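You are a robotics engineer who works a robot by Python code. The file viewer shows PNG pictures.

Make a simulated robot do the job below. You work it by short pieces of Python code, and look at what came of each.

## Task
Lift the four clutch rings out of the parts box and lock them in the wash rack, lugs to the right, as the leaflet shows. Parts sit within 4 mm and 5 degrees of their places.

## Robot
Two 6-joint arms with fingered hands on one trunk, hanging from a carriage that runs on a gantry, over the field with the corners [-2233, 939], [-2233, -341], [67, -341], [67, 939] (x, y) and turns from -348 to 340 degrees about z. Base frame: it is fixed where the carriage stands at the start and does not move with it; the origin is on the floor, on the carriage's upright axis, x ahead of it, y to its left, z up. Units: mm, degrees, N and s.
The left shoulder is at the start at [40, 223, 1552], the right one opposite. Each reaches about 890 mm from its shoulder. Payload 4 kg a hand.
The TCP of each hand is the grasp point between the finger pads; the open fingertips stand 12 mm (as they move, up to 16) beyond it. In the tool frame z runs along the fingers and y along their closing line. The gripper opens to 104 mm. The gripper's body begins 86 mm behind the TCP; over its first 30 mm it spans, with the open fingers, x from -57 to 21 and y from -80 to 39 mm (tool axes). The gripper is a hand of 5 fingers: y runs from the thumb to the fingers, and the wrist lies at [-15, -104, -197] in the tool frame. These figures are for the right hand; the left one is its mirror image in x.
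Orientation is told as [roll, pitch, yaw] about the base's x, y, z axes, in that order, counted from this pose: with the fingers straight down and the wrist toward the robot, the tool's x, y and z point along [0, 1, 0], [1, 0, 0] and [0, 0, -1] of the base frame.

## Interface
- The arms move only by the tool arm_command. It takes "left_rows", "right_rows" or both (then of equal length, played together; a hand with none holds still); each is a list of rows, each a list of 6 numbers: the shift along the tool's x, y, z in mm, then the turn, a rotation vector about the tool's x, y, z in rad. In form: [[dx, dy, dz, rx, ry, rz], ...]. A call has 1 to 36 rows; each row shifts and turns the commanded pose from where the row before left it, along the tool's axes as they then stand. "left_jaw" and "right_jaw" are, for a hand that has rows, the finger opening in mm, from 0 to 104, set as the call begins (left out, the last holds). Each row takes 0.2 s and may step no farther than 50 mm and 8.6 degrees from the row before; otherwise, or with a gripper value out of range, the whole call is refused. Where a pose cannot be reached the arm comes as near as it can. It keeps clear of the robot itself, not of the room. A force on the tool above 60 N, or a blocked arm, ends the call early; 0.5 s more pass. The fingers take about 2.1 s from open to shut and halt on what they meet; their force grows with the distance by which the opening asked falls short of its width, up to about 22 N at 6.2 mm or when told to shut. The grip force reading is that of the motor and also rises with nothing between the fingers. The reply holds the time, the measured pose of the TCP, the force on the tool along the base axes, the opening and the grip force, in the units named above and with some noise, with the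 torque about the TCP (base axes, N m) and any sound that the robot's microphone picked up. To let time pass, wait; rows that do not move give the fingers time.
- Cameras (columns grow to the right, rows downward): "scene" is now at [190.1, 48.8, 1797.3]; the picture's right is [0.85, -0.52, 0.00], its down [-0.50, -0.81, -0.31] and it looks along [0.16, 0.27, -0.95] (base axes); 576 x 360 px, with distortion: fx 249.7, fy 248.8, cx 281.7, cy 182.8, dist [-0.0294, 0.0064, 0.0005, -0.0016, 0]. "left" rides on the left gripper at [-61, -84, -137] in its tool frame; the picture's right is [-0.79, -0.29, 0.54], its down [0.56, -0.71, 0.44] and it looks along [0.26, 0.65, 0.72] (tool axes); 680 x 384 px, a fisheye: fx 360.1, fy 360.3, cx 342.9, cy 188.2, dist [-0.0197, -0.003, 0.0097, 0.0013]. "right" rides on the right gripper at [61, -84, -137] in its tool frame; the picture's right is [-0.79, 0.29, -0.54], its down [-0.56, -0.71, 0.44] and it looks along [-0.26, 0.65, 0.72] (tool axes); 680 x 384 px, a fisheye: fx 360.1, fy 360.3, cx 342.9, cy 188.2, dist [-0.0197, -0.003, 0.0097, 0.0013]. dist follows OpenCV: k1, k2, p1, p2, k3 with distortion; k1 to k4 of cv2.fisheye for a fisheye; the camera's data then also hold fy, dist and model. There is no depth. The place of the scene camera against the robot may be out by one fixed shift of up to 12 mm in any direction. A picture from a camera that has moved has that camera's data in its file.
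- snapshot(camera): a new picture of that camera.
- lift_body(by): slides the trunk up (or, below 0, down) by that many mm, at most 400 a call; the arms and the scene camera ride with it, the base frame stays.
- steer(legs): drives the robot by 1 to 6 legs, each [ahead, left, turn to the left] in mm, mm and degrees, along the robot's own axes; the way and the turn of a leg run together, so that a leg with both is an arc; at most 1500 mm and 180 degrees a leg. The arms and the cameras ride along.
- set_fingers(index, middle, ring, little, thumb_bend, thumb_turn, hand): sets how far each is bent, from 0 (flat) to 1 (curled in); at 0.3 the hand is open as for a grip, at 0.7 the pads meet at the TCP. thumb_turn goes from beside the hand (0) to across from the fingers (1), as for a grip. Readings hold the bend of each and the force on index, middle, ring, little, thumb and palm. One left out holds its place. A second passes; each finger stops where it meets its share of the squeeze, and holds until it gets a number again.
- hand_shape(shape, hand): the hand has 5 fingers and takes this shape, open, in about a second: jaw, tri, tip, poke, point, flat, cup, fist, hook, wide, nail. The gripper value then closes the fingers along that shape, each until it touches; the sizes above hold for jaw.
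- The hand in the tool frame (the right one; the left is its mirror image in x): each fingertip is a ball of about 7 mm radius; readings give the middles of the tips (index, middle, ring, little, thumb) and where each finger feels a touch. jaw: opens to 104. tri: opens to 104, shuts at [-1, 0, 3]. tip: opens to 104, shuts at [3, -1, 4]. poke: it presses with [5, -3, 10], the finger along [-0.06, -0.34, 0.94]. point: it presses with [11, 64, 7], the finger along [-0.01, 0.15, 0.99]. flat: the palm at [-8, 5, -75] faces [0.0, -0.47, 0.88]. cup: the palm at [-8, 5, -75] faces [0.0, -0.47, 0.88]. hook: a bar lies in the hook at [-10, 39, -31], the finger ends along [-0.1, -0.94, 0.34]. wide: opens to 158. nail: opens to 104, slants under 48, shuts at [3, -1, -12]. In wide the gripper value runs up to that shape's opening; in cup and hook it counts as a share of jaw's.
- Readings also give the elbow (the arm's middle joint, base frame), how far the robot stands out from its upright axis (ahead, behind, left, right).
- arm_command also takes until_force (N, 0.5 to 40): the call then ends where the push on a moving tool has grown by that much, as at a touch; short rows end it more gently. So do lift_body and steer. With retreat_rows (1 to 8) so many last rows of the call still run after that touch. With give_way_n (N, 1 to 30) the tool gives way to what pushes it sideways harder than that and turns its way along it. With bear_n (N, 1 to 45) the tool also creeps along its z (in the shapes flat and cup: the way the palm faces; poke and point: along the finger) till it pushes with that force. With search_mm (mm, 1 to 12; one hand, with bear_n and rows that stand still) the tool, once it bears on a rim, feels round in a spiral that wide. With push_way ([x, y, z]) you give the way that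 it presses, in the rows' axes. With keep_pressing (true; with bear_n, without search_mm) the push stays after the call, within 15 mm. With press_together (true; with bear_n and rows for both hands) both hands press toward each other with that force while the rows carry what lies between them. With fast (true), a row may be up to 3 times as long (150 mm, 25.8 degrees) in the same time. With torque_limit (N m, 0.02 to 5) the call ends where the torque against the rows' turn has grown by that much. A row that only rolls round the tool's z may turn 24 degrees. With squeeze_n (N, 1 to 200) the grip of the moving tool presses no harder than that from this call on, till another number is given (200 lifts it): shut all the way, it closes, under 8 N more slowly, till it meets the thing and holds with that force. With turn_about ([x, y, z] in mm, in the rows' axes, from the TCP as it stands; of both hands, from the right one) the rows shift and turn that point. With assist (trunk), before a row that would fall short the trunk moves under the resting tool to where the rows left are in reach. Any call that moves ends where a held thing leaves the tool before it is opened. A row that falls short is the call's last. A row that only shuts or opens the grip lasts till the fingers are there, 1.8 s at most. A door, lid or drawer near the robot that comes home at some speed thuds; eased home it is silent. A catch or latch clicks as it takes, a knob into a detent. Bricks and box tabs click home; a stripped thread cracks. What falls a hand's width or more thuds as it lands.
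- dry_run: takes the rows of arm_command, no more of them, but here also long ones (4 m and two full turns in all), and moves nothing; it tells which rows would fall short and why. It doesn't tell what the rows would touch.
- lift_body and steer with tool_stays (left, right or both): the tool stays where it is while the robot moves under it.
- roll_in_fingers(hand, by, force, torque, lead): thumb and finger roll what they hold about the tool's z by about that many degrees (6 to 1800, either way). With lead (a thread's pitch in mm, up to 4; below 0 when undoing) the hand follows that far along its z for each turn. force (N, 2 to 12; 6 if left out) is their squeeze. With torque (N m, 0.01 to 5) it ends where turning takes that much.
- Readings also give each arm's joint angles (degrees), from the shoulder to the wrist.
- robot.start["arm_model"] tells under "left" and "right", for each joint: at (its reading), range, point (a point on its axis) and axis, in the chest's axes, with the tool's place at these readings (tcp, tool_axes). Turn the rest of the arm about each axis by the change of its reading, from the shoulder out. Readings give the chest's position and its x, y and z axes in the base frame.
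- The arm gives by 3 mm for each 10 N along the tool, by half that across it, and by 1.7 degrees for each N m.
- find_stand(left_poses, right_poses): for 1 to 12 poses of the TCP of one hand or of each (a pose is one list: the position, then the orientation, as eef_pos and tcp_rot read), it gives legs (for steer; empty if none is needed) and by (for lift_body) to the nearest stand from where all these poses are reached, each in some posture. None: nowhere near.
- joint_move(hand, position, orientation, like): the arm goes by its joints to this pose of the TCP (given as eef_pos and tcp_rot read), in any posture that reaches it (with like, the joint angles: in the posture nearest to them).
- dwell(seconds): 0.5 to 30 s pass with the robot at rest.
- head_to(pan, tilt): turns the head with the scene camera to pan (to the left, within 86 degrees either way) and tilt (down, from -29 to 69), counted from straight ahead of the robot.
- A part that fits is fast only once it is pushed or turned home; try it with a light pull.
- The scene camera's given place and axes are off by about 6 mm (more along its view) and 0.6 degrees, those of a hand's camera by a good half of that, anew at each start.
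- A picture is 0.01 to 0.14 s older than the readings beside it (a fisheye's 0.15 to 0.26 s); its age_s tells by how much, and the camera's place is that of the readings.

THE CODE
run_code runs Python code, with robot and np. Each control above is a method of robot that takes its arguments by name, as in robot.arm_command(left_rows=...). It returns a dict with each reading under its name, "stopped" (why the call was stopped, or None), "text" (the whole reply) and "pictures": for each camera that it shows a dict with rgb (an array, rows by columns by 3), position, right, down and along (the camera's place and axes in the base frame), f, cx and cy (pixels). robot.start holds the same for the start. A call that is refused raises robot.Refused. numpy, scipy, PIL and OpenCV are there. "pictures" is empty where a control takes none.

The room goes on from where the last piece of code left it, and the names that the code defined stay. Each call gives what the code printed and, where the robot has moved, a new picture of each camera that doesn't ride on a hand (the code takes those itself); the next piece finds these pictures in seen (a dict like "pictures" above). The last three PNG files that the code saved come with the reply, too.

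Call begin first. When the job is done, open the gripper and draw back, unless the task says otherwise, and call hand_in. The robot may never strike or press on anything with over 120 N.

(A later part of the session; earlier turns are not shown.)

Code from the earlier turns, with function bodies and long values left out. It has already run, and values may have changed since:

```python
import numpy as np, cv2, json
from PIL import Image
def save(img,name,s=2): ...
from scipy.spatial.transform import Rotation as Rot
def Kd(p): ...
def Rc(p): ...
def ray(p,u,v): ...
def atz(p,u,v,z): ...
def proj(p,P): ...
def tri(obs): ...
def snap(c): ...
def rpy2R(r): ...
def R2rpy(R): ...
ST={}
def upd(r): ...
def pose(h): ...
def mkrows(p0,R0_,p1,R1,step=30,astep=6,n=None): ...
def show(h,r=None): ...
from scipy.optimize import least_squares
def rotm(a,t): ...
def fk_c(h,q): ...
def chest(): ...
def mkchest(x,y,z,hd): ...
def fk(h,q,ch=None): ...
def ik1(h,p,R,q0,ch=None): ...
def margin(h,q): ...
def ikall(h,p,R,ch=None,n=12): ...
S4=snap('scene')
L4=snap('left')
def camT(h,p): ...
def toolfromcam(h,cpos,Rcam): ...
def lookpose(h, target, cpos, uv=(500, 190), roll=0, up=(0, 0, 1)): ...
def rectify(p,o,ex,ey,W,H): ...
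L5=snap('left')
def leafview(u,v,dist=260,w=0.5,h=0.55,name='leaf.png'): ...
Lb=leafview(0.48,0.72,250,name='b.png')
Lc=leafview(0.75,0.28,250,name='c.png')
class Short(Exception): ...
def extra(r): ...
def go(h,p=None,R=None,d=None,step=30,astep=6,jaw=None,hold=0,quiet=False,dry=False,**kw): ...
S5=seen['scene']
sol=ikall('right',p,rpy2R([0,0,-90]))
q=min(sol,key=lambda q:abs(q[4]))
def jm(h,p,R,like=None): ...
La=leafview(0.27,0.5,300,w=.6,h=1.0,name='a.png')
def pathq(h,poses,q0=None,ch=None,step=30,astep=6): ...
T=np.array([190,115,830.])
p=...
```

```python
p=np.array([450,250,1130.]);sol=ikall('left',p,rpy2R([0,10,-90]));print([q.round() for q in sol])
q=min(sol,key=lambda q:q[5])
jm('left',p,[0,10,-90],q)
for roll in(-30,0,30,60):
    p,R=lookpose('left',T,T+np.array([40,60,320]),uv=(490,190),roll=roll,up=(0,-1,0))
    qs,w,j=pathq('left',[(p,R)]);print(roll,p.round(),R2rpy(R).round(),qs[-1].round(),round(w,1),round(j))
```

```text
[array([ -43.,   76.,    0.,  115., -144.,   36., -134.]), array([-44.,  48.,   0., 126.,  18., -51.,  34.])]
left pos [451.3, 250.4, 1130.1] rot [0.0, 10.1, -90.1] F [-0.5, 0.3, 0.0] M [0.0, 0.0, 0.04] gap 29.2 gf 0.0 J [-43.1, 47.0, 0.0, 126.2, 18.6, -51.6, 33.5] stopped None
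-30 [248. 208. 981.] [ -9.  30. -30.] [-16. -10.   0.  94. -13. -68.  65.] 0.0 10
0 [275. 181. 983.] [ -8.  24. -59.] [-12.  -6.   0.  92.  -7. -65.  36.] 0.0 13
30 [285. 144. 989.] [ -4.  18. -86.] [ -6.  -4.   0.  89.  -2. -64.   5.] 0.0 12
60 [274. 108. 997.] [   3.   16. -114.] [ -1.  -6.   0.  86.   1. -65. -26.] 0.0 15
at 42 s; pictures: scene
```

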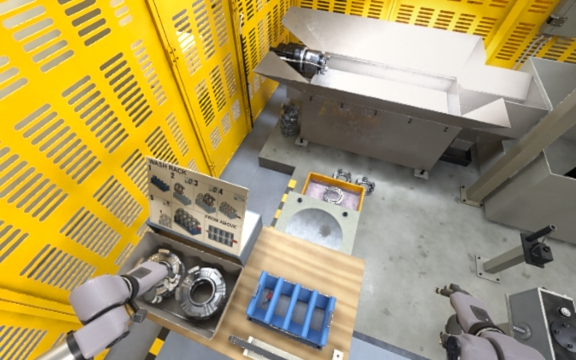

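```python
V={}
def view(name,T,off,roll=0,uv=(490,190),h='left',up=(0,-1,0),s=2):
    T=np.array(T,float)
    p,R=lookpose(h,T,T+np.array(off,float),uv=uv,roll=roll,up=up)
    qs,w,j=pathq(h,[(p,R)])
    if w>1 or j>30: print('no path',p.round(),R2rpy(R).round(),qs[-1].round(),w,j);return
    go(h,p,R,hold=3)
    V[name]=snap(h);save(V[name]['rgb'],name+'.png',s);return V[name]
view('r1',[190,115,830],[20,30,330],roll=10)
view('r2',[100,115,830],[20,180,330],roll=10)
view('r3',[130,115,830],[230,60,300],roll=10)
```

```text
left pos [269.8, 152.5, 999.4] rot [-0.8, 25.2, -66.2] F [-0.3, -0.3, -0.3] M [-0.01, -0.02, 0.0] gap 29.2 gf 0.0 J [-4.2, -8.5, 0.0, 87.7, -12.9, -72.5, 25.7] stopped None
no path [ 181.  241. 1008.] [-10.   4. -67.] [-31. -23.   0. 100. -22. -34.  23.] 19.385175889084266 9.108669767708072
left pos [319.3, 172.0, 960.9] rot [-39.3, 30.7, -82.9] F [0.0, -0.6, 0.1] M [0.02, 0.02, -0.02] gap 29.2 gf 0.0 J [-4.9, 16.4, 0.0, 76.8, 51.2, -61.8, 12.1] stopped None
at 47 s; pictures: scene, r1.png, r3.png
```

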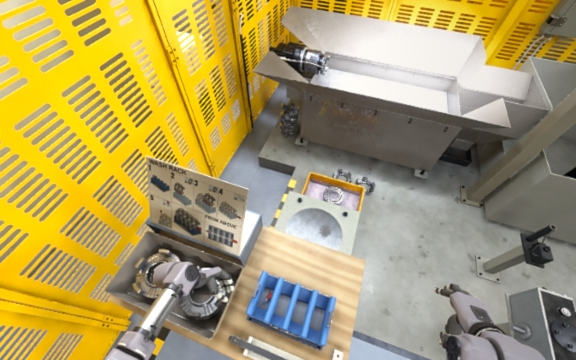

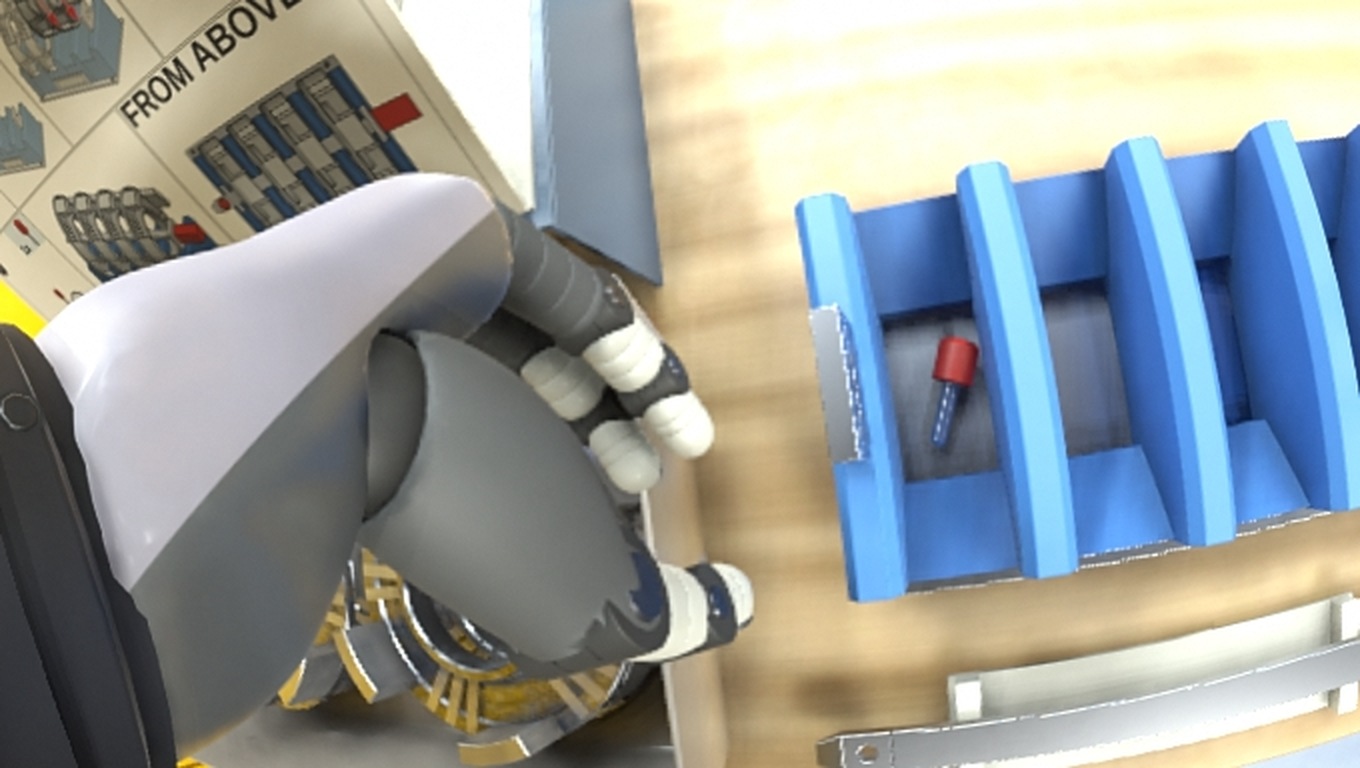

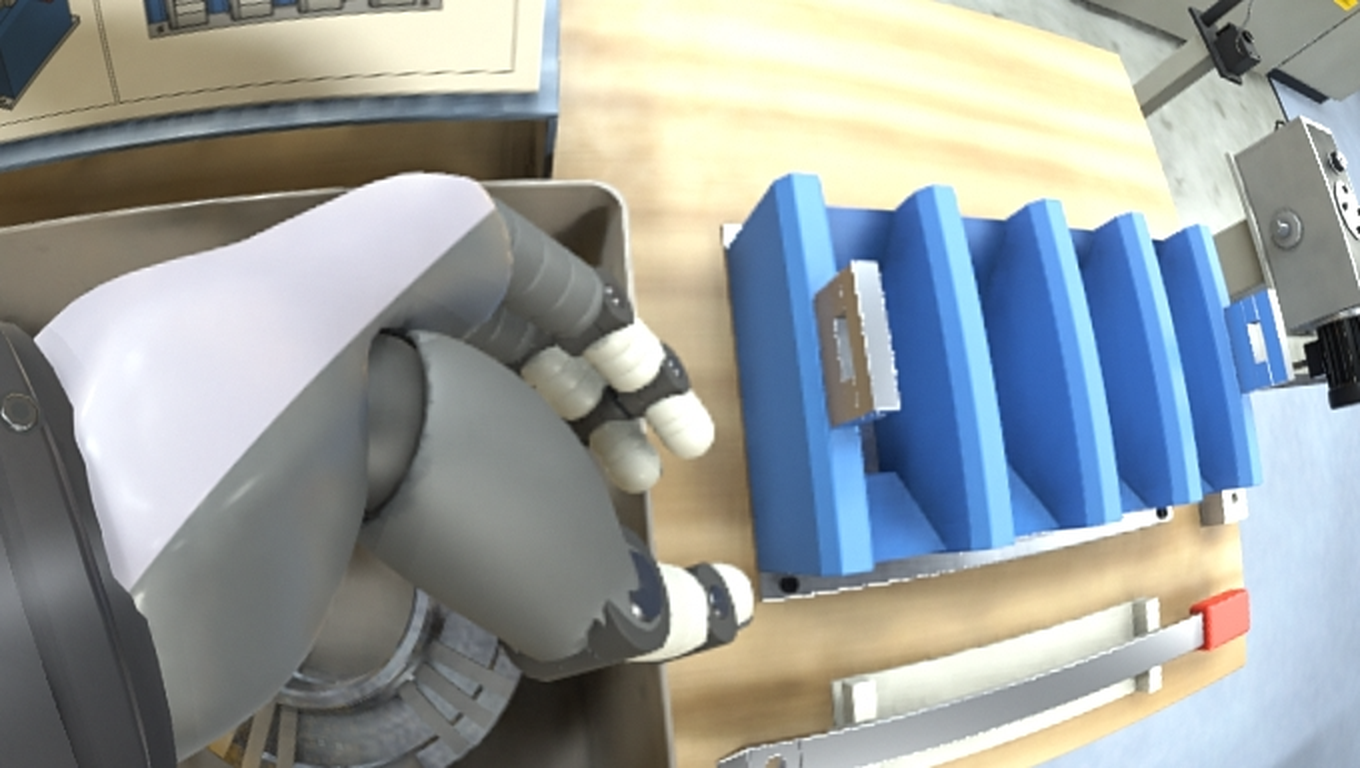

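```python
go('left',[350,200,1080],[0,15,-80])
r=upd(robot.steer(legs=[[-50,-200,0]]));print(r['robot x, y, heading'],r['chest position']);show('left');show('right')
view('r2',[100,115,830],[20,170,350],roll=10)
view('r4',[100,115,830],[0,0,360],roll=-10)
view('r5',[100,115,830],[-40,-60,360],roll=40)
```

```text
left pos [350.2, 201.2, 1080.3] rot [0.0, 15.0, -80.2] F [-0.6, 0.5, -0.8] M [0.01, 0.02, -0.02] gap 29.2 gf 0.1 J [-19.5, 4.4, 0.0, 115.7, -0.4, -74.7, 12.3] stopped None
[-142.8, 571.5, -90.2] [-145.5, 569.6, 1623.5]
left pos [150.8, 253.4, 1080.1] rot [-0.1, 15.1, -80.2] F [0.2, -0.2, -0.8] M [0.02, -0.01, 0.0] gap 29.2 gf 0.1 J [-19.6, 4.5, 0.0, 115.8, -0.2, -74.7, 12.3] stopped None
right pos [-469.4, 110.9, 1179.7] rot [0.1, 0.0, -89.8] F [0.2, -0.1, -0.1] M [0.01, -0.02, 0.04] gap 103.7 gf 0.0 J [-2.8, 12.9, 0.0, 115.2, 10.5, -74.8, 5.4] stopped None
left pos [181.5, 237.5, 1026.3] rot [-9.2, 6.0, -67.0] F [-0.2, 0.4, -0.8] M [-0.01, 0.0, 0.0] gap 29.2 gf 0.0 J [-23.4, 10.2, 0.0, 104.0, 1.3, -49.1, 32.8] stopped None
left pos [157.9, 160.4, 1033.0] rot [4.9, 28.3, -43.9] F [0.2, 0.1, 0.7] M [-0.01, 0.01, 0.02] gap 29.2 gf 0.1 J [5.8, 2.8, 0.0, 82.9, -6.4, -85.5, 43.7] stopped None
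left pos [151.2, 63.3, 1041.7] rot [12.2, 38.0, -89.0] F [-0.7, 0.5, -0.1] M [0.02, -0.03, 0.0] gap 29.2 gf 0.0 J [31.3, -1.3, 0.0, 46.6, -11.1, -78.7, -3.4] stopped None
at 56 s; pictures: scene, r2.png, r4.png, r5.png
```

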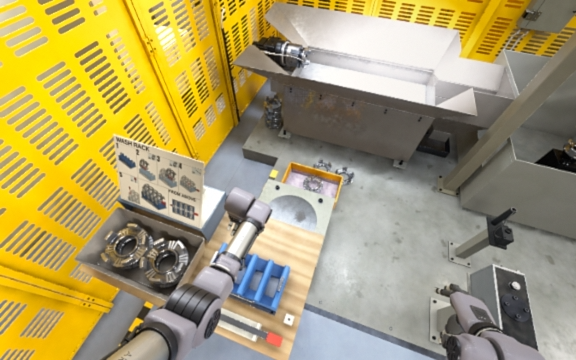

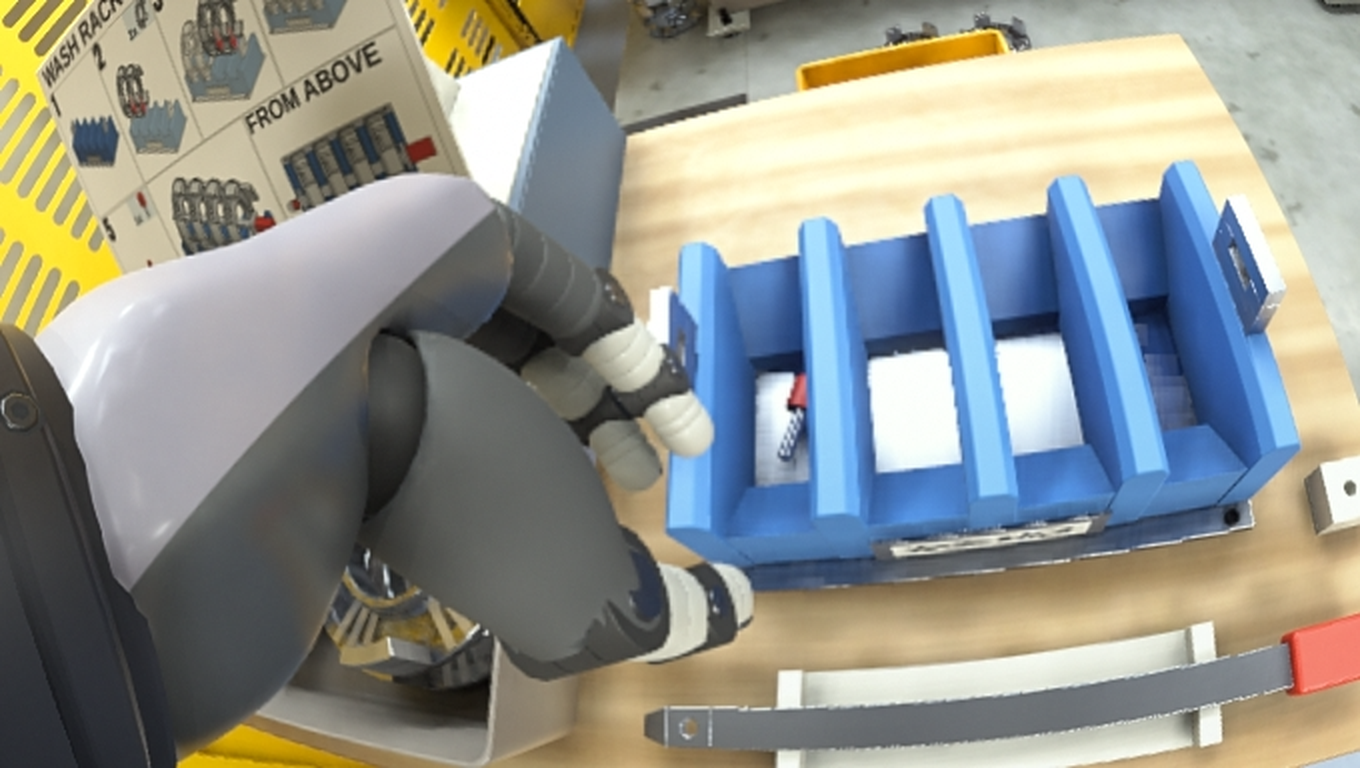

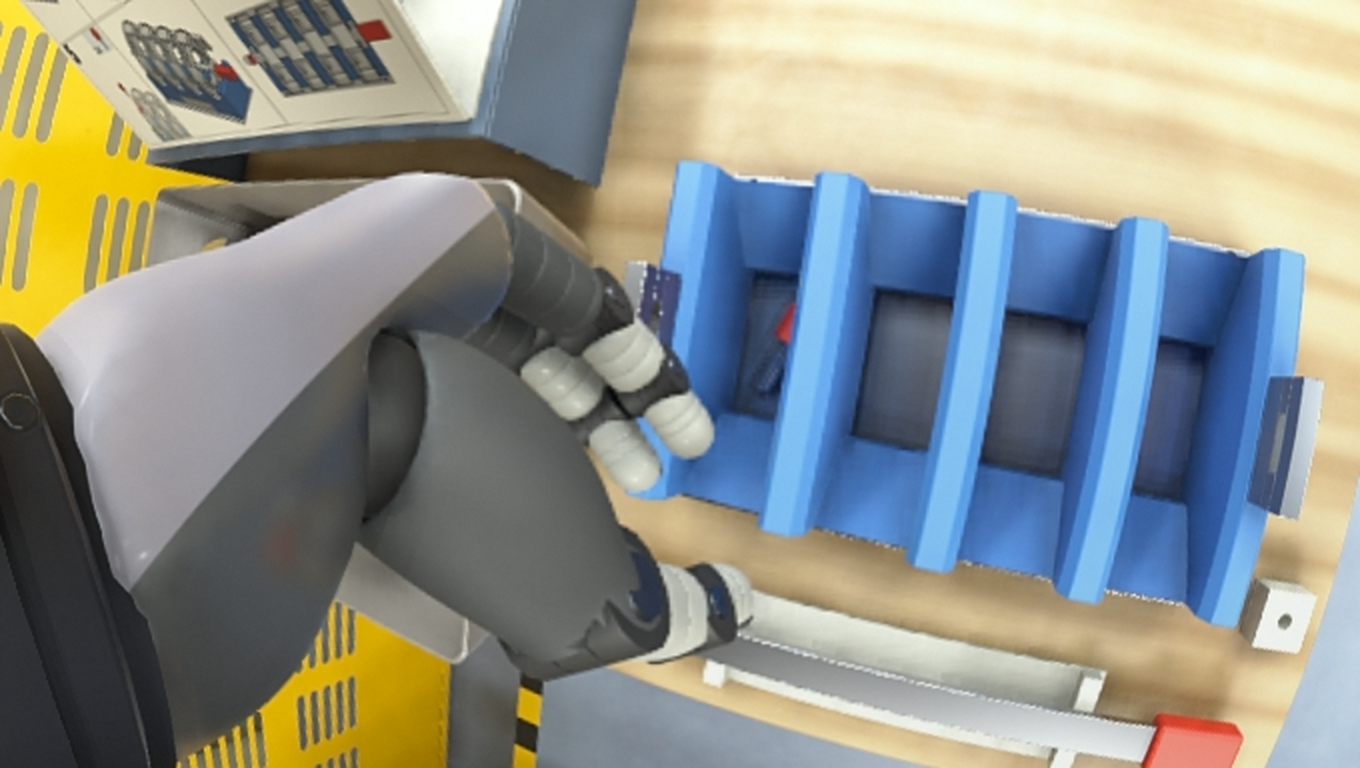

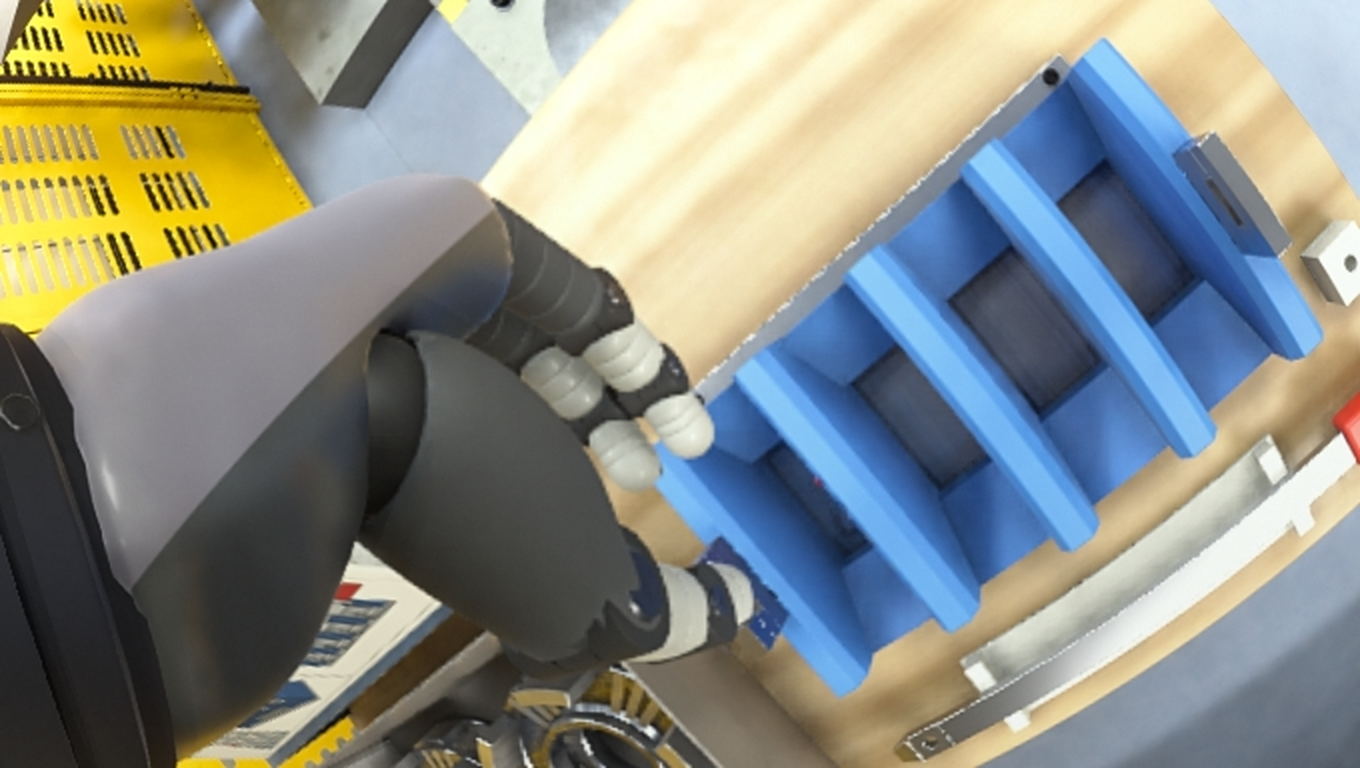

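```python
S6=seen['scene']
print('pedestal',tri([(S4,1562/3,775/3),(S6,496,265)]) )
def t2(**k): return tri([(V[n],(u-.5)/2,(v-.5)/2) for n,(u,v) in k.items()])
print('d0 far top',t2(r1=(821,195),r3=(804,174),r2=(696,243),r4=(691,161)))
print('d0 near top',t2(r1=(873,600),r3=(831,576),r2=(684,528),r5=(848,694)))
print('d2 far top',t2(r1=(1138,138),r3=(1049,200),r2=(943,197),r4=(988,192)))
print('d2 near top',t2(r1=(1214,545),r3=(1097,527),r2=(993,497),r4=(934,570),r5=(1078,547)))
print('d4 far top',t2(r3=(1199,226),r2=(1183,163),r4=(1292,251),r5=(1098,41)))
print('d4 near top',t2(r3=(1250,488),r2=(1290,447),r4=(1218,624),r5=(1308,353)))
print('holder hole',t2(r2=(1351,488),r4=(1285,621),r5=(1351,263),r3=(1234,498)))
print('bar hole',t2(r1=(868,752),r2=(689,728),r5=(931,742),r3=(776,764)))
print('pin tip',t2(r1=(937,446),r2=(783,459),r4=(761,389)))
print('floor bay1 far left',t2(r2=(868,343),r4=(875,288)), 'bay3',t2(r4=(1209,347),r5=(1108,158),r2=(1168,296)))
print('floor bay3 near right',t2(r4=(1186,503),r5=(1203,278),r2=(1204,425)))
print('screw',t2(r2=(1232,517),r3=(1162,513)))
print('table far right corner',t2(r2=(1180,33),r3=(1120,55)))
```

```text
pedestal (array([-1089.5,  -437. ,   536.8]), [[0.1, 0.2], [-0.1, -0.1]])
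d0 far top (array([242. ,  35.1, 888.1]), [[-0.6, 0.7], [0.8, -2.5], [-0.7, 1.3], [1.3, 0.3]])
d0 near top (array([247.1, 195.8, 878.8]), [[-1.3, -0.6], [3.5, -2.0], [-1.0, 3.8], [-1.3, -1.0]])
d2 far top (array([105.5,  35.8, 886.6]), [[-0.1, 1.0], [0.5, -1.6], [-1.7, 1.2], [2.3, 0.3]])
d2 near top (array([105.5, 196.9, 878.3]), [[-0.6, -1.2], [2.5, -1.6], [-0.2, 4.1], [-2.0, -1.1], [0.4, -1.1]])
d4 far top (array([-39.1,  33.7, 880.2]), [[0.3, -1.4], [1.8, 1.7], [2.8, -0.5], [-3.2, 3.4]])
d4 near top (array([-34.7, 197.6, 879.9]), [[1.1, -1.3], [-2.7, 3.1], [1.9, 0.1], [0.1, -0.1]])
holder hole (array([-103.6,  207.1,  818.3]), [[-0.0, 0.8], [1.9, -0.0], [-0.9, 1.5], [-0.1, -0.5]])
bar hole (array([261.2, 285.4, 823.2]), [[1.3, 0.0], [1.5, -0.2], [-1.0, 1.3], [-1.3, -0.1]])
pin tip (array([214.5, 138.7, 817.6]), [[0.2, -0.7], [-0.4, 0.3], [0.0, 0.4]])
floor bay1 far left (array([160.7,  76.8, 823. ]), [[-0.4, -0.0], [0.4, 0.1]]) bay3 (array([-22.1,  75.6, 817.9]), [[2.9, -0.4], [-1.4, 1.8], [-0.4, 0.7]])
floor bay3 near right (array([-23.9, 154.8, 814.6]), [[1.4, -0.7], [-1.5, 1.7], [1.0, 0.4]])
screw (array([-30.5, 205. , 805.3]), [[-0.2, 0.8], [0.2, -0.5]])
table far right corner (array([-141.7, -176.6,  799.4]), [[0.0, 0.6], [0.2, -0.5]])
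at 56 s; pictures: none, as the robot has not moved
```

```python
HP=np.array([(0,300),(40,310),(90,270),(380,160),(490,165),(630,260),(730,420),(725,475),(680,490),(670,545),(765,550),(770,640),(640,690),(530,700),(380,580),(310,710),(200,768),(0,768)])/2
HM=np.ones((384,680),np.uint8);cv2.fillPoly(HM,[HP.astype(np.int32)],0)
COR={'left':np.zeros(6),'right':np.zeros(6)}
def corr(p,c):
    q=dict(p);R=Rc(p);q['position']=np.array(p['position'])+R@c[:3];R2=R@Rot.from_rotvec(c[3:]).as_matrix()
    q['right'],q['down'],q['along']=R2.T;return q
def rect2(p,o,e1,e2,W,H,s,mask=None):
    u,v=np.meshgrid(np.arange(W)/s,np.arange(H)/s)
    P=o+u[...,None]*e1+v[...,None]*e2
    m=proj(p,P.reshape(-1,3)).reshape(H,W,2).astype(np.float32)
    im=cv2.remap(p['rgb'],m[...,0],m[...,1],cv2.INTER_CUBIC)
    mk=cv2.remap(mask if mask is not None else np.ones(p['rgb'].shape[:2],np.uint8),m[...,0],m[...,1],cv2.INTER_NEAREST)
    return im,mk,m
def leafmatch(views,o,e1,e2,masks,s=2,sr=24,pr=22):
    W,H=int(440*s),int(305*s)
    rs=[rect2(p,o,e1,e2,W,H,s,mk) for p,mk in zip(views,masks)]
    gs=[cv2.GaussianBlur(cv2.cvtColor(r[0],cv2.COLOR_RGB2GRAY).astype(np.float32),(0,0),2.0) for r in rs]
    tracks=[]
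    for y in range(pr+sr+2,H-pr-sr-2,26):
        for x in range(pr+sr+2,W-pr-sr-2,26):
            ok=[i for i in range(len(views)) if rs[i][1][y-pr-10:y+pr+11,x-pr-10:x+pr+11].all()]
            if len(ok)<2: continue
            res=[np.linalg.norm(np.cross(np.r_[rs[i][2][y,x+1]-rs[i][2][y,x],0],np.r_[rs[i][2][y+1,x]-rs[i][2][y,x],0])) for i in ok]
            ref=ok[int(np.argmax(res))];t=gs[ref][y-pr:y+pr+1,x-pr:x+pr+1]
            gy,gx=np.gradient(t);ev=np.linalg.eigvalsh([[np.mean(gx*gx),np.mean(gx*gy)],[np.mean(gx*gy),np.mean(gy*gy)]])
            if ev[0]<3 or ev[0]<0.2*ev[1]: continue
            tr=[(ref,*rs[ref][2][y,x])]
            for i in ok:
                if i==ref: continue
                c=cv2.matchTemplate(gs[i][y-pr-sr:y+pr+sr+1,x-pr-sr:x+pr+sr+1],t,cv2.TM_CCOEFF_NORMED)
                j,k=np.unravel_index(c.argmax(),c.shape)
                if c[j,k]<0.9 or min(j,k)<1 or max(j,k)>=2*sr: continue
                dx=.5*(c[j,k-1]-c[j,k+1])/(c[j,k-1]-2*c[j,k]+c[j,k+1]);dy=.5*(c[j-1,k]-c[j+1,k])/(c[j-1,k]-2*c[j,k]+c[j+1,k])
                P=o+e1*(x+k-sr+dx)/s+e2*(y+j-sr+dy)/s
                tr.append((i,*proj(views[i],P)[0]))
            if len(tr)>=2: tracks.append(tr)
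    return tracks
HM4=HM.copy();cv2.fillPoly(HM4,[(np.array([(480,560),(700,560),(830,768),(480,768)])/2).astype(np.int32)],0)
LV=[L4,L5,La,Lb,Lc,V['r1'],V['r2'],V['r3'],V['r4'],V['r5']];LM=[HM4]+[HM]*9
e1=np.array([-1,0,0.]);e2=np.array([0,141.7,-262.6]);e2/=np.linalg.norm(e2);o=np.array([783,-129,1176.])
tracks=leafmatch(LV,o,e1,e2,LM)
print(len(tracks),np.bincount([t[0] for tr in tracks for t in tr]))
def camrays(p,uv):
    K,d=Kd(p);n=cv2.fisheye.undistortPoints(np.array(uv,float).reshape(-1,1,2),K,d)[:,0]
    r=np.c_[n,np.ones(len(n))];return r/np.linalg.norm(r,axis=1,keepdims=True)
def prep(tracks,views):
    vi=np.array([t[0] for tr in tracks for t in tr]);ti=np.array([k for k,tr in enumerate(tracks) for t in tr])
    rr=camrays(views[0],[t[1:] for tr in tracks for t in tr]);return vi,ti,rr
def leafres(cv,pl,vi,ti,rr):
    Rs=np.array([Rc(p) for p in cv]);os_=np.array([p['position'] for p in cv])
    d=np.einsum('nij,nj->ni',Rs[vi],rr);oo=os_[vi]
    Rp=Rot.from_rotvec([pl[1],0,pl[2]]).as_matrix();n=Rp@np.cross(e2,e1);n0=o+Rp@np.cross(e2,e1)*pl[0]
    t=((n0-oo)@n)/(d@n);X=oo+d*t[:,None];w=(np.abs(d@n)/t)**2
    M=np.stack([np.bincount(ti,X[:,k]*w)/np.bincount(ti,w) for k in range(3)],1)
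    c=np.einsum('nji,nj->ni',Rs[vi],M[ti]-oo);c/=np.linalg.norm(c,axis=1,keepdims=True)
    return (c-rr)*360
vi,ti,rr=prep(tracks,LV)
def f(x):
    cv=[corr(p,x[:6]) for p in LV];return np.r_[leafres(cv,x[6:9],vi,ti,rr).ravel(),x[:3]/4,x[3:6]/0.007]
s=least_squares(f,np.zeros(9),loss='soft_l1',f_scale=.5,x_scale=[1,1,1,.003,.003,.003,1,.003,.003]);print(s.x[:3],np.degrees(s.x[3:6]),s.x[6:])
e=np.linalg.norm(s.fun[:-6].reshape(-1,3),axis=1);print([np.median(e[vi==i]).round(2) for i in range(10)])
e=np.linalg.norm(f(np.r_[np.zeros(6),s.x[6:]])[:-6].reshape(-1,3),axis=1);print([np.median(e[vi==i]).round(2) for i in range(10)])
```

```text
280 [119 266 165 144 127  25  39   0  13]
[15.61393304 16.93649424  5.28746322] [ 0.80835306 -0.41415755 -0.46826916] [ 2.17334334 -0.00461395 -0.00888878]
numpy/_core/fromnumeric.py:3860: RuntimeWarning: Mean of empty slice.
  return _methods._mean(a, axis=axis, dtype=dtype,
numpy/_core/_methods.py:144: RuntimeWarning: invalid value encountered in scalar divide
  ret = ret.dtype.type(ret / rcount)
[np.float64(1.11), np.float64(0.77), np.float64(0.95), np.float64(0.57), np.float64(0.75), np.float64(6.94), np.float64(5.24), np.float64(nan), np.float64(4.63), np.float64(nan)]
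[np.float64(2.78), np.float64(2.62), np.float64(2.53), np.float64(3.41), np.float64(1.98), np.float64(6.34), np.float64(3.39), np.float64(nan), np.float64(2.61), np.float64(nan)]
at 56 s; pictures: none, as the robot has not moved
```

```python
for i in range(5):
    r=robot.snapshot(camera='left');p=r['pictures']['left']
    print(p['position'],p['along'],p['right'],p['age_s'],r.get('left_eef_pos'),r.get('left_tcp_rot'),r.get('robot x, y, heading'),r.get('chest position'))
print(r['text'])
print(V['r5']['position'],V['r5']['along'])
print(np.abs(p['rgb'].astype(int)-V['r5']['rgb']).mean())
a=cv2.cvtColor(p['rgb'],cv2.COLOR_RGB2GRAY).astype(np.float32)[:,380:];b=cv2.cvtColor(V['r5']['rgb'],cv2.COLOR_RGB2GRAY).astype(np.float32)[:,380:]
print(cv2.phaseCorrelate(a,b))
ims=[rect2(p,o,e1,e2,880,610,2)[0] for p in (L5,V['r1'],V['r2'],V['r4'])]
Image.fromarray(np.vstack([np.hstack(ims[:2]),np.hstack(ims[2:])])).save('a.png')
```

```text
[  61.6   54.4 1189.7] [ 0.4045 -0.1056 -0.9084] [-0.6682  0.6442 -0.3723] 0.175 None None None None
[  61.6   54.4 1189.7] [ 0.4045 -0.1056 -0.9084] [-0.6682  0.6442 -0.3723] 0.175 None None None None
[  61.6   54.4 1189.7] [ 0.4045 -0.1056 -0.9084] [-0.6682  0.6442 -0.3723] 0.175 None None None None
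[  61.6   54.4 1189.7] [ 0.4045 -0.1056 -0.9084] [-0.6682  0.6442 -0.3723] 0.175 None None None None
[  61.6   54.4 1189.7] [ 0.4045 -0.1056 -0.9084] [-0.6682  0.6442 -0.3723] 0.175 None None None None
taken
[  61.6   54.4 1189.7] [ 0.4045 -0.1056 -0.9084]
1.1042828329248366
((0.003861259712721221, 0.017266645576484052), 0.9994373982482486)
at 56 s; pictures: a.png
```

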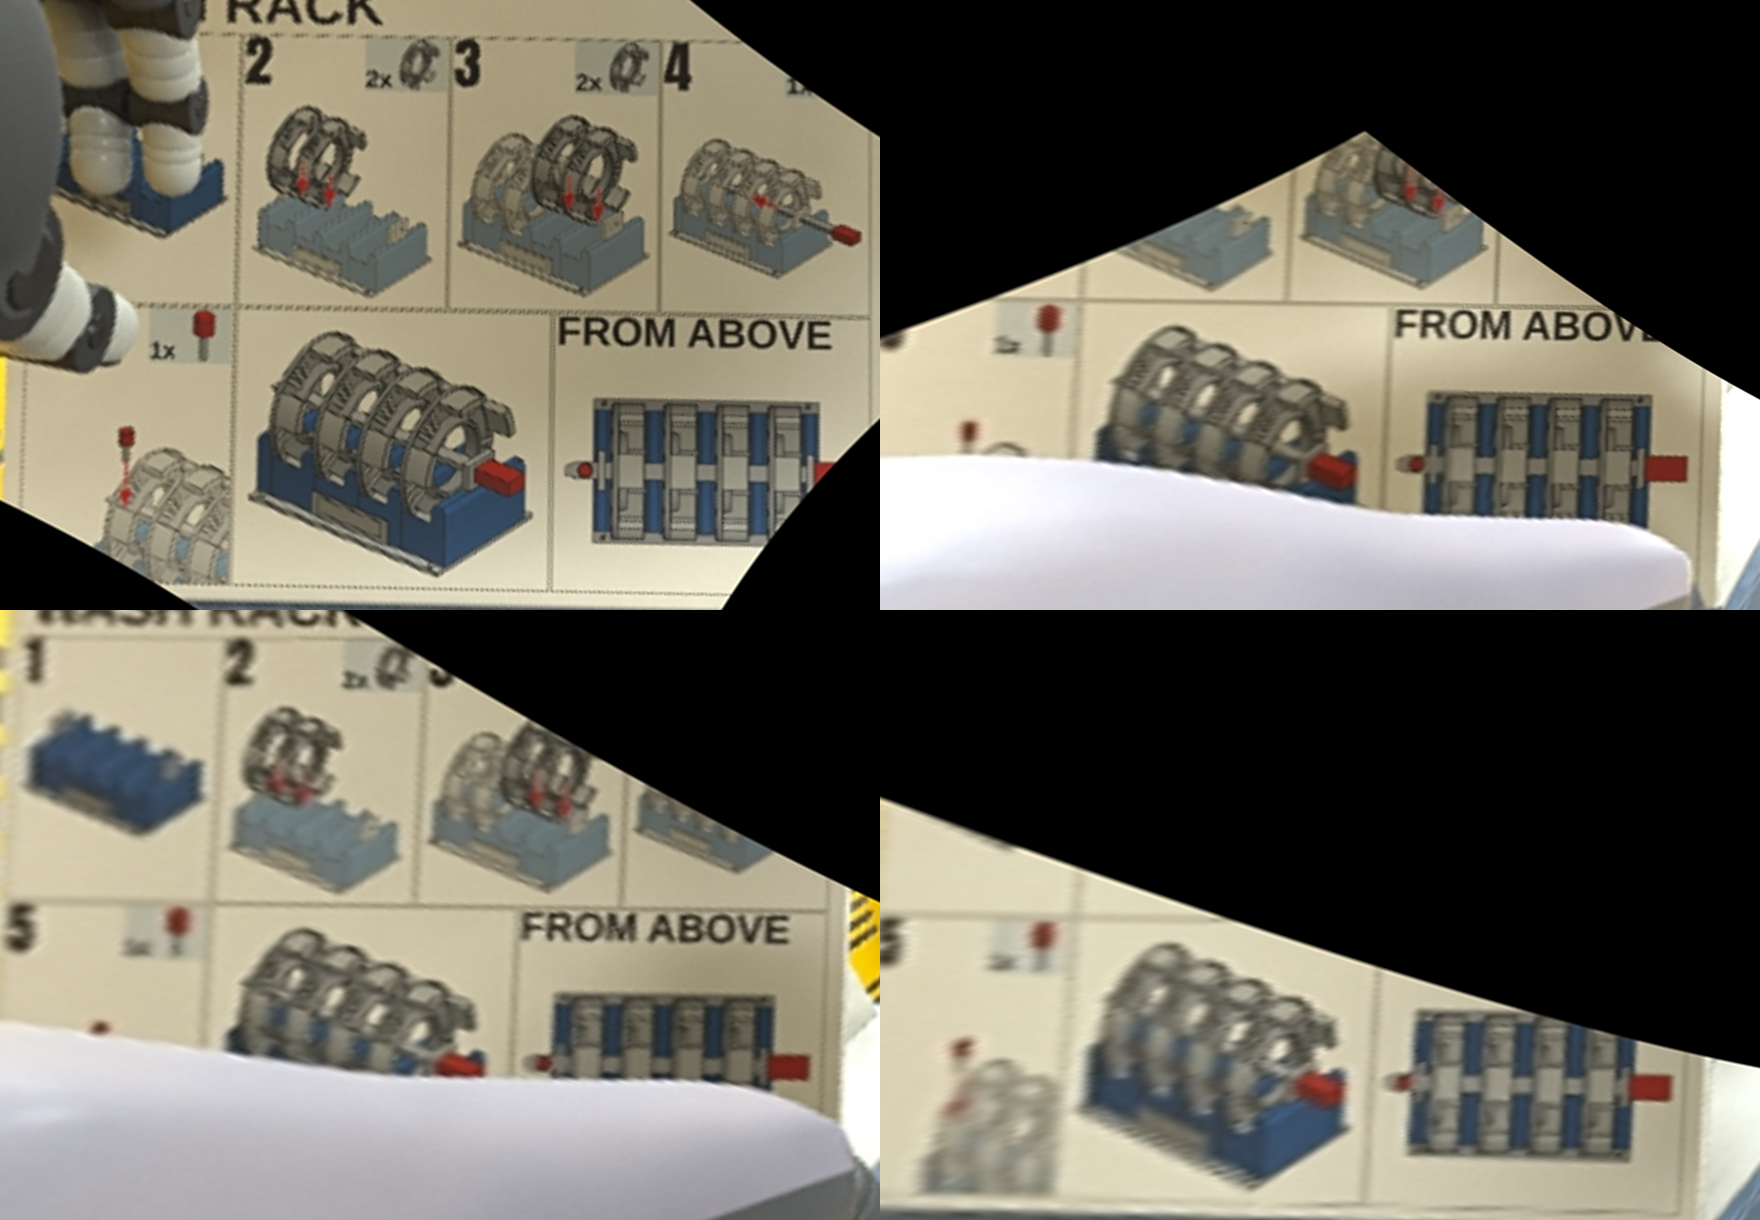

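```python
x=np.zeros(9)
def planeof(pl):
    Rp=Rot.from_rotvec([pl[1],0,pl[2]]).as_matrix();return o+Rp@np.cross(e2,e1)*pl[0],Rp@e1,Rp@e2
x[6]=-8*np.sign(np.cross(e2,e1)[1])*-1
for it,sr in enumerate([50,30,16]):
    oo_,a1,a2=planeof(x[6:9])
    cv=[corr(p,x[:6]) for p in LV]
    tracks=leafmatch(cv,oo_,a1,a2,LM,sr=sr,pr=26)
    vi,ti,rr=prep(tracks,LV)
    s=least_squares(f,x,loss='cauchy',f_scale=1.0,x_scale=[1,1,1,.003,.003,.003,1,.003,.003]);x=s.x
    print(len(tracks),np.bincount(vi),x[:3].round(1),np.degrees(x[3:6]).round(2),x[6:].round(3))
    e=np.linalg.norm(s.fun[:-6].reshape(-1,3),axis=1);print([float(np.median(e[vi==i]).round(2)) for i in np.unique(vi)])
```

```text
298 [114 251 179 138 108  77 139   0 112] [ 3.6 -0.2  2.1] [ 0.24 -0.04 -0.4 ] [ 5.9    0.016 -0.019]
[0.87, 1.35, 1.07, 0.56, 0.41, 0.87, 0.78, 0.78]
321 [135 252 179 128 121  74 158   0 127] [ 4.7 -0.1  2.2] [ 0.24 -0.02 -0.43] [ 5.274  0.017 -0.02 ]
[0.76, 1.33, 1.11, 0.46, 0.39, 0.85, 0.8, 0.72]
345 [142 270 187 143 126  76 164   2 133] [ 5.1 -0.3  2.3] [ 0.24 -0.02 -0.44] [ 4.948  0.017 -0.021]
[0.74, 1.28, 1.07, 0.47, 0.4, 0.88, 0.77, 2.27, 0.72]
at 56 s; pictures: none, as the robot has not moved
```

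```python
b=cv2.cvtColor(V['r5']['rgb'],cv2.COLOR_RGB2GRAY).astype(np.float32)[:,380:]
for i in range(5):
    r=upd(robot.dwell(seconds=0.5));p=snap('left')
    a=cv2.cvtColor(p['rgb'],cv2.COLOR_RGB2GRAY).astype(np.float32)[:,380:]
    print(p['position'],p['along'],r.get('left_eef_pos'),r.get('left_tcp_rot'),r.get('robot x, y, heading'),r.get('chest position'),np.round(cv2.phaseCorrelate(a,b)[0],2))
print(camT('left',p))
```

```text
[  61.6   54.6 1189.7] [ 0.4044 -0.1055 -0.9085] [151.1, 63.5, 1041.6] [12.2, 38.0, -89.0] [-143.2, 572.6, -90.3] [-145.3, 570.7, 1622.9] [-0.23 -0.72]
[  61.6   54.6 1189.6] [ 0.4045 -0.1054 -0.9085] [151.1, 63.6, 1041.5] [12.2, 38.0, -89.0] [-143.2, 572.6, -90.3] [-145.3, 570.7, 1622.9] [-0.15 -0.62]
[  61.6   54.6 1189.6] [ 0.4045 -0.1054 -0.9085] [151.2, 63.6, 1041.5] [12.2, 38.0, -89.0] [-143.2, 572.6, -90.3] [-145.3, 570.7, 1622.9] [-0.2 -0.6]
[  61.6   54.6 1189.6] [ 0.4045 -0.1054 -0.9085] [151.1, 63.5, 1041.5] [12.2, 38.0, -89.0] [-143.2, 572.6, -90.3] [-145.3, 570.7, 1622.9] [-0.22 -0.6 ]
[  61.6   54.6 1189.6] [ 0.4045 -0.1054 -0.9085] [151.1, 63.5, 1041.5] [12.2, 38.0, -89.0] [-143.2, 572.6, -90.3] [-145.3, 570.7, 1622.9] [-0.21 -0.63]
(array([ -62.00015362,  -85.39810216, -137.4271265 ]), array([[-0.78984503,  0.55705487,  0.25684691],
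       [-0.28699472, -0.70557222,  0.64793509],
       [ 0.54200724,  0.43800524,  0.7171551 ]]))
at 59 s; pictures: scene
```

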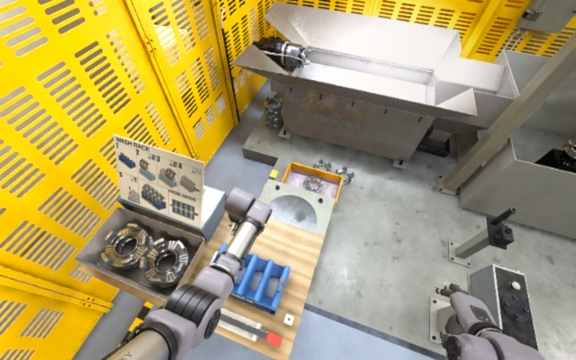

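```python
COR['left']=x[:6].copy(); LEAFPL=x[6:9].copy(); LTR=(vi,ti,rr)
from scipy.ndimage import map_coordinates
def draw(p,segs,s=2,col=(255,0,0),img=None,pts=None):
    im=cv2.resize(p['rgb'],None,fx=s,fy=s,interpolation=cv2.INTER_CUBIC) if img is None else img
    for sg in segs:
        sg=np.array(sg,float)
        P=np.concatenate([np.linspace(sg[i],sg[i+1],12 if len(sg)<6 else 2) for i in range(len(sg)-1)])
        uv=(proj(p,P)+.5)*s-.5
        cv2.polylines(im,[np.round(uv*16).astype(np.int32)],False,col,1,cv2.LINE_AA,4)
    if pts is not None:
        for u in (proj(p,pts)+.5)*s-.5: cv2.drawMarker(im,(int(round(u[0])),int(round(u[1]))),(0,255,0),cv2.MARKER_CROSS,12,1)
    return im
def rackT(k,P):
    P=np.array(P,float);return P@rotm([0,0,1],np.radians(k[2])).T+[k[0],k[1],0]
def rackedges(k):
    cx,cy,yaw,Pt,W,zt,a,b,hc=k[:9];S=[]
    for i in range(5):
        x=(2-i)*Pt
        for y0,y1 in ([(-W,W)] if 0<i<4 else [(-W,-45),(45,W)]):
            for dx,z in((-a,zt),(a,zt),(-b,zt-hc),(b,zt-hc)): S.append([(x+dx,y0,z),(x+dx,y1,z)])
        for y in(-W,W): S.append([(x-a,y,zt),(x+a,y,zt)])
    return rackT(k,S)
def sample(S,n=7):
    t=np.linspace(.15,.85,n)[None,:,None];return (S[:,:1]*(1-t)+S[:,1:]*t).reshape(-1,3),np.repeat((S[:,1]-S[:,0])/np.linalg.norm(S[:,1]-S[:,0],axis=1,keepdims=True),n,0)
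def findedges(p,X,D,mask,r=3,thr=3):
    g=cv2.GaussianBlur(p['rgb'].astype(np.float32),(0,0),.6)
    u=proj(p,X);t=proj(p,X+D*.5)-u;t/=np.linalg.norm(t,axis=1,keepdims=True);n=np.c_[-t[:,1],t[:,0]]
    ss=np.arange(-r-1,r+1.01,.25);prof=0
    for a in(-1.5,0,1.5):
        q=u[:,None]+n[:,None]*ss[None,:,None]+a*t[:,None]
        prof=prof+np.stack([map_coordinates(g[...,c],[q[...,1],q[...,0]],order=1,mode='nearest') for c in range(3)],-1)/3
    gr=np.linalg.norm(prof[:,4:]-prof[:,:-4],axis=-1);s2=ss[2:-2]
    loc=(gr[:,1:-1]>=gr[:,:-2])&(gr[:,1:-1]>=gr[:,2:])&(gr[:,1:-1]>thr)
    sc=np.where(loc,np.sqrt(gr[:,1:-1])*np.exp(-(s2[1:-1]/r)**2),0);j=sc.argmax(1);ok=sc.max(1)>0
    ui=np.round(u).astype(int);ins=(ui[:,0]>3)&(ui[:,0]<676)&(ui[:,1]>3)&(ui[:,1]<380)
    ok&=ins;ok[ins]&=mask[ui[ins,1],ui[ins,0]]>0
    return u+n*s2[1:-1][j][:,None],n,ok
RK=np.array([104.,116,0,70.5,82,882,4.5,11,9])
names=['r1','r2','r3','r4','r5']
ims=[draw(corr(V[n],COR['left']),rackedges(RK))[:,600:] for n in names+['r1']]
Image.fromarray(np.vstack([np.hstack(ims[:3]),np.hstack(ims[3:])])).save('a.png')
def t2(**k): return tri([(corr(V[n],COR['left']),(u-.5)/2,(v-.5)/2) for n,(u,v) in k.items()])
print('d0 far top',t2(r1=(821,195),r3=(804,174),r2=(696,243),r4=(691,161)))
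print('d0 near top',t2(r1=(873,600),r3=(831,576),r2=(684,528),r5=(848,694)))
print('d2 far top',t2(r1=(1138,138),r3=(1049,200),r2=(943,197),r4=(988,192)))
print('d2 near top',t2(r1=(1214,545),r3=(1097,527),r2=(993,497),r4=(934,570),r5=(1078,547)))
print('d4 far top',t2(r3=(1199,226),r2=(1183,163),r4=(1292,251),r5=(1098,41)))
print('d4 near top',t2(r3=(1250,488),r2=(1290,447),r4=(1218,624),r5=(1308,353)))
print('holder hole',t2(r2=(1351,488),r4=(1285,621),r5=(1351,263),r3=(1234,498)))
print('bar hole',t2(r1=(868,752),r2=(689,728),r5=(931,742),r3=(776,764)))
print('pin tip',t2(r1=(937,446),r2=(783,459),r4=(761,389)))
```

```text
d0 far top (array([237.7,  34.1, 888. ]), [[-0.4, -0.1], [0.6, -1.9], [-0.9, 1.2], [1.3, 0.6]])
d0 near top (array([241.1, 194.2, 878.3]), [[-0.1, 0.1], [3.7, -1.6], [-0.7, 4.2], [-3.0, -1.3]])
d2 far top (array([102.5,  34.2, 887.3]), [[0.4, 0.1], [0.2, -0.9], [-2.2, 1.1], [2.4, 0.5]])
d2 near top (array([101.3, 194.1, 878.7]), [[0.7, -1.1], [2.0, -1.3], [-0.3, 3.6], [-1.9, 0.6], [-1.4, -1.8]])
d4 far top (array([-39.8,  32.7, 882.9]), [[0.8, -0.2], [1.1, 1.5], [3.6, 0.7], [-5.4, 2.2]])
d4 near top (array([-36.5, 193.8, 881.8]), [[0.8, -0.8], [-3.3, 2.2], [2.5, 2.1], [-0.9, -0.9]])
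holder hole (array([-104.3,  202.5,  821.4]), [[-0.7, 0.0], [2.5, 1.8], [-1.9, 0.9], [-0.3, -0.1]])
bar hole (array([254.5, 282.8, 822.5]), [[2.2, 0.9], [1.8, 0.3], [-2.2, 1.3], [-1.4, -0.8]])
pin tip (array([210. , 136.1, 816.5]), [[0.2, -1.2], [-0.7, 0.3], [0.2, 0.8]])
at 59 s; pictures: none, as the robot has not moved
```

```python
RK=np.array([101.,114,0,69.5,81,883,4.5,11,9])
for n in ['r2','r4','r5']:
    Image.fromarray(draw(corr(V[n],COR['left']),rackedges(RK),s=3)[:,900:]).save('o'+n+'.png')
```

```text
at 59 s; pictures: or2.png, or4.png, or5.png
```

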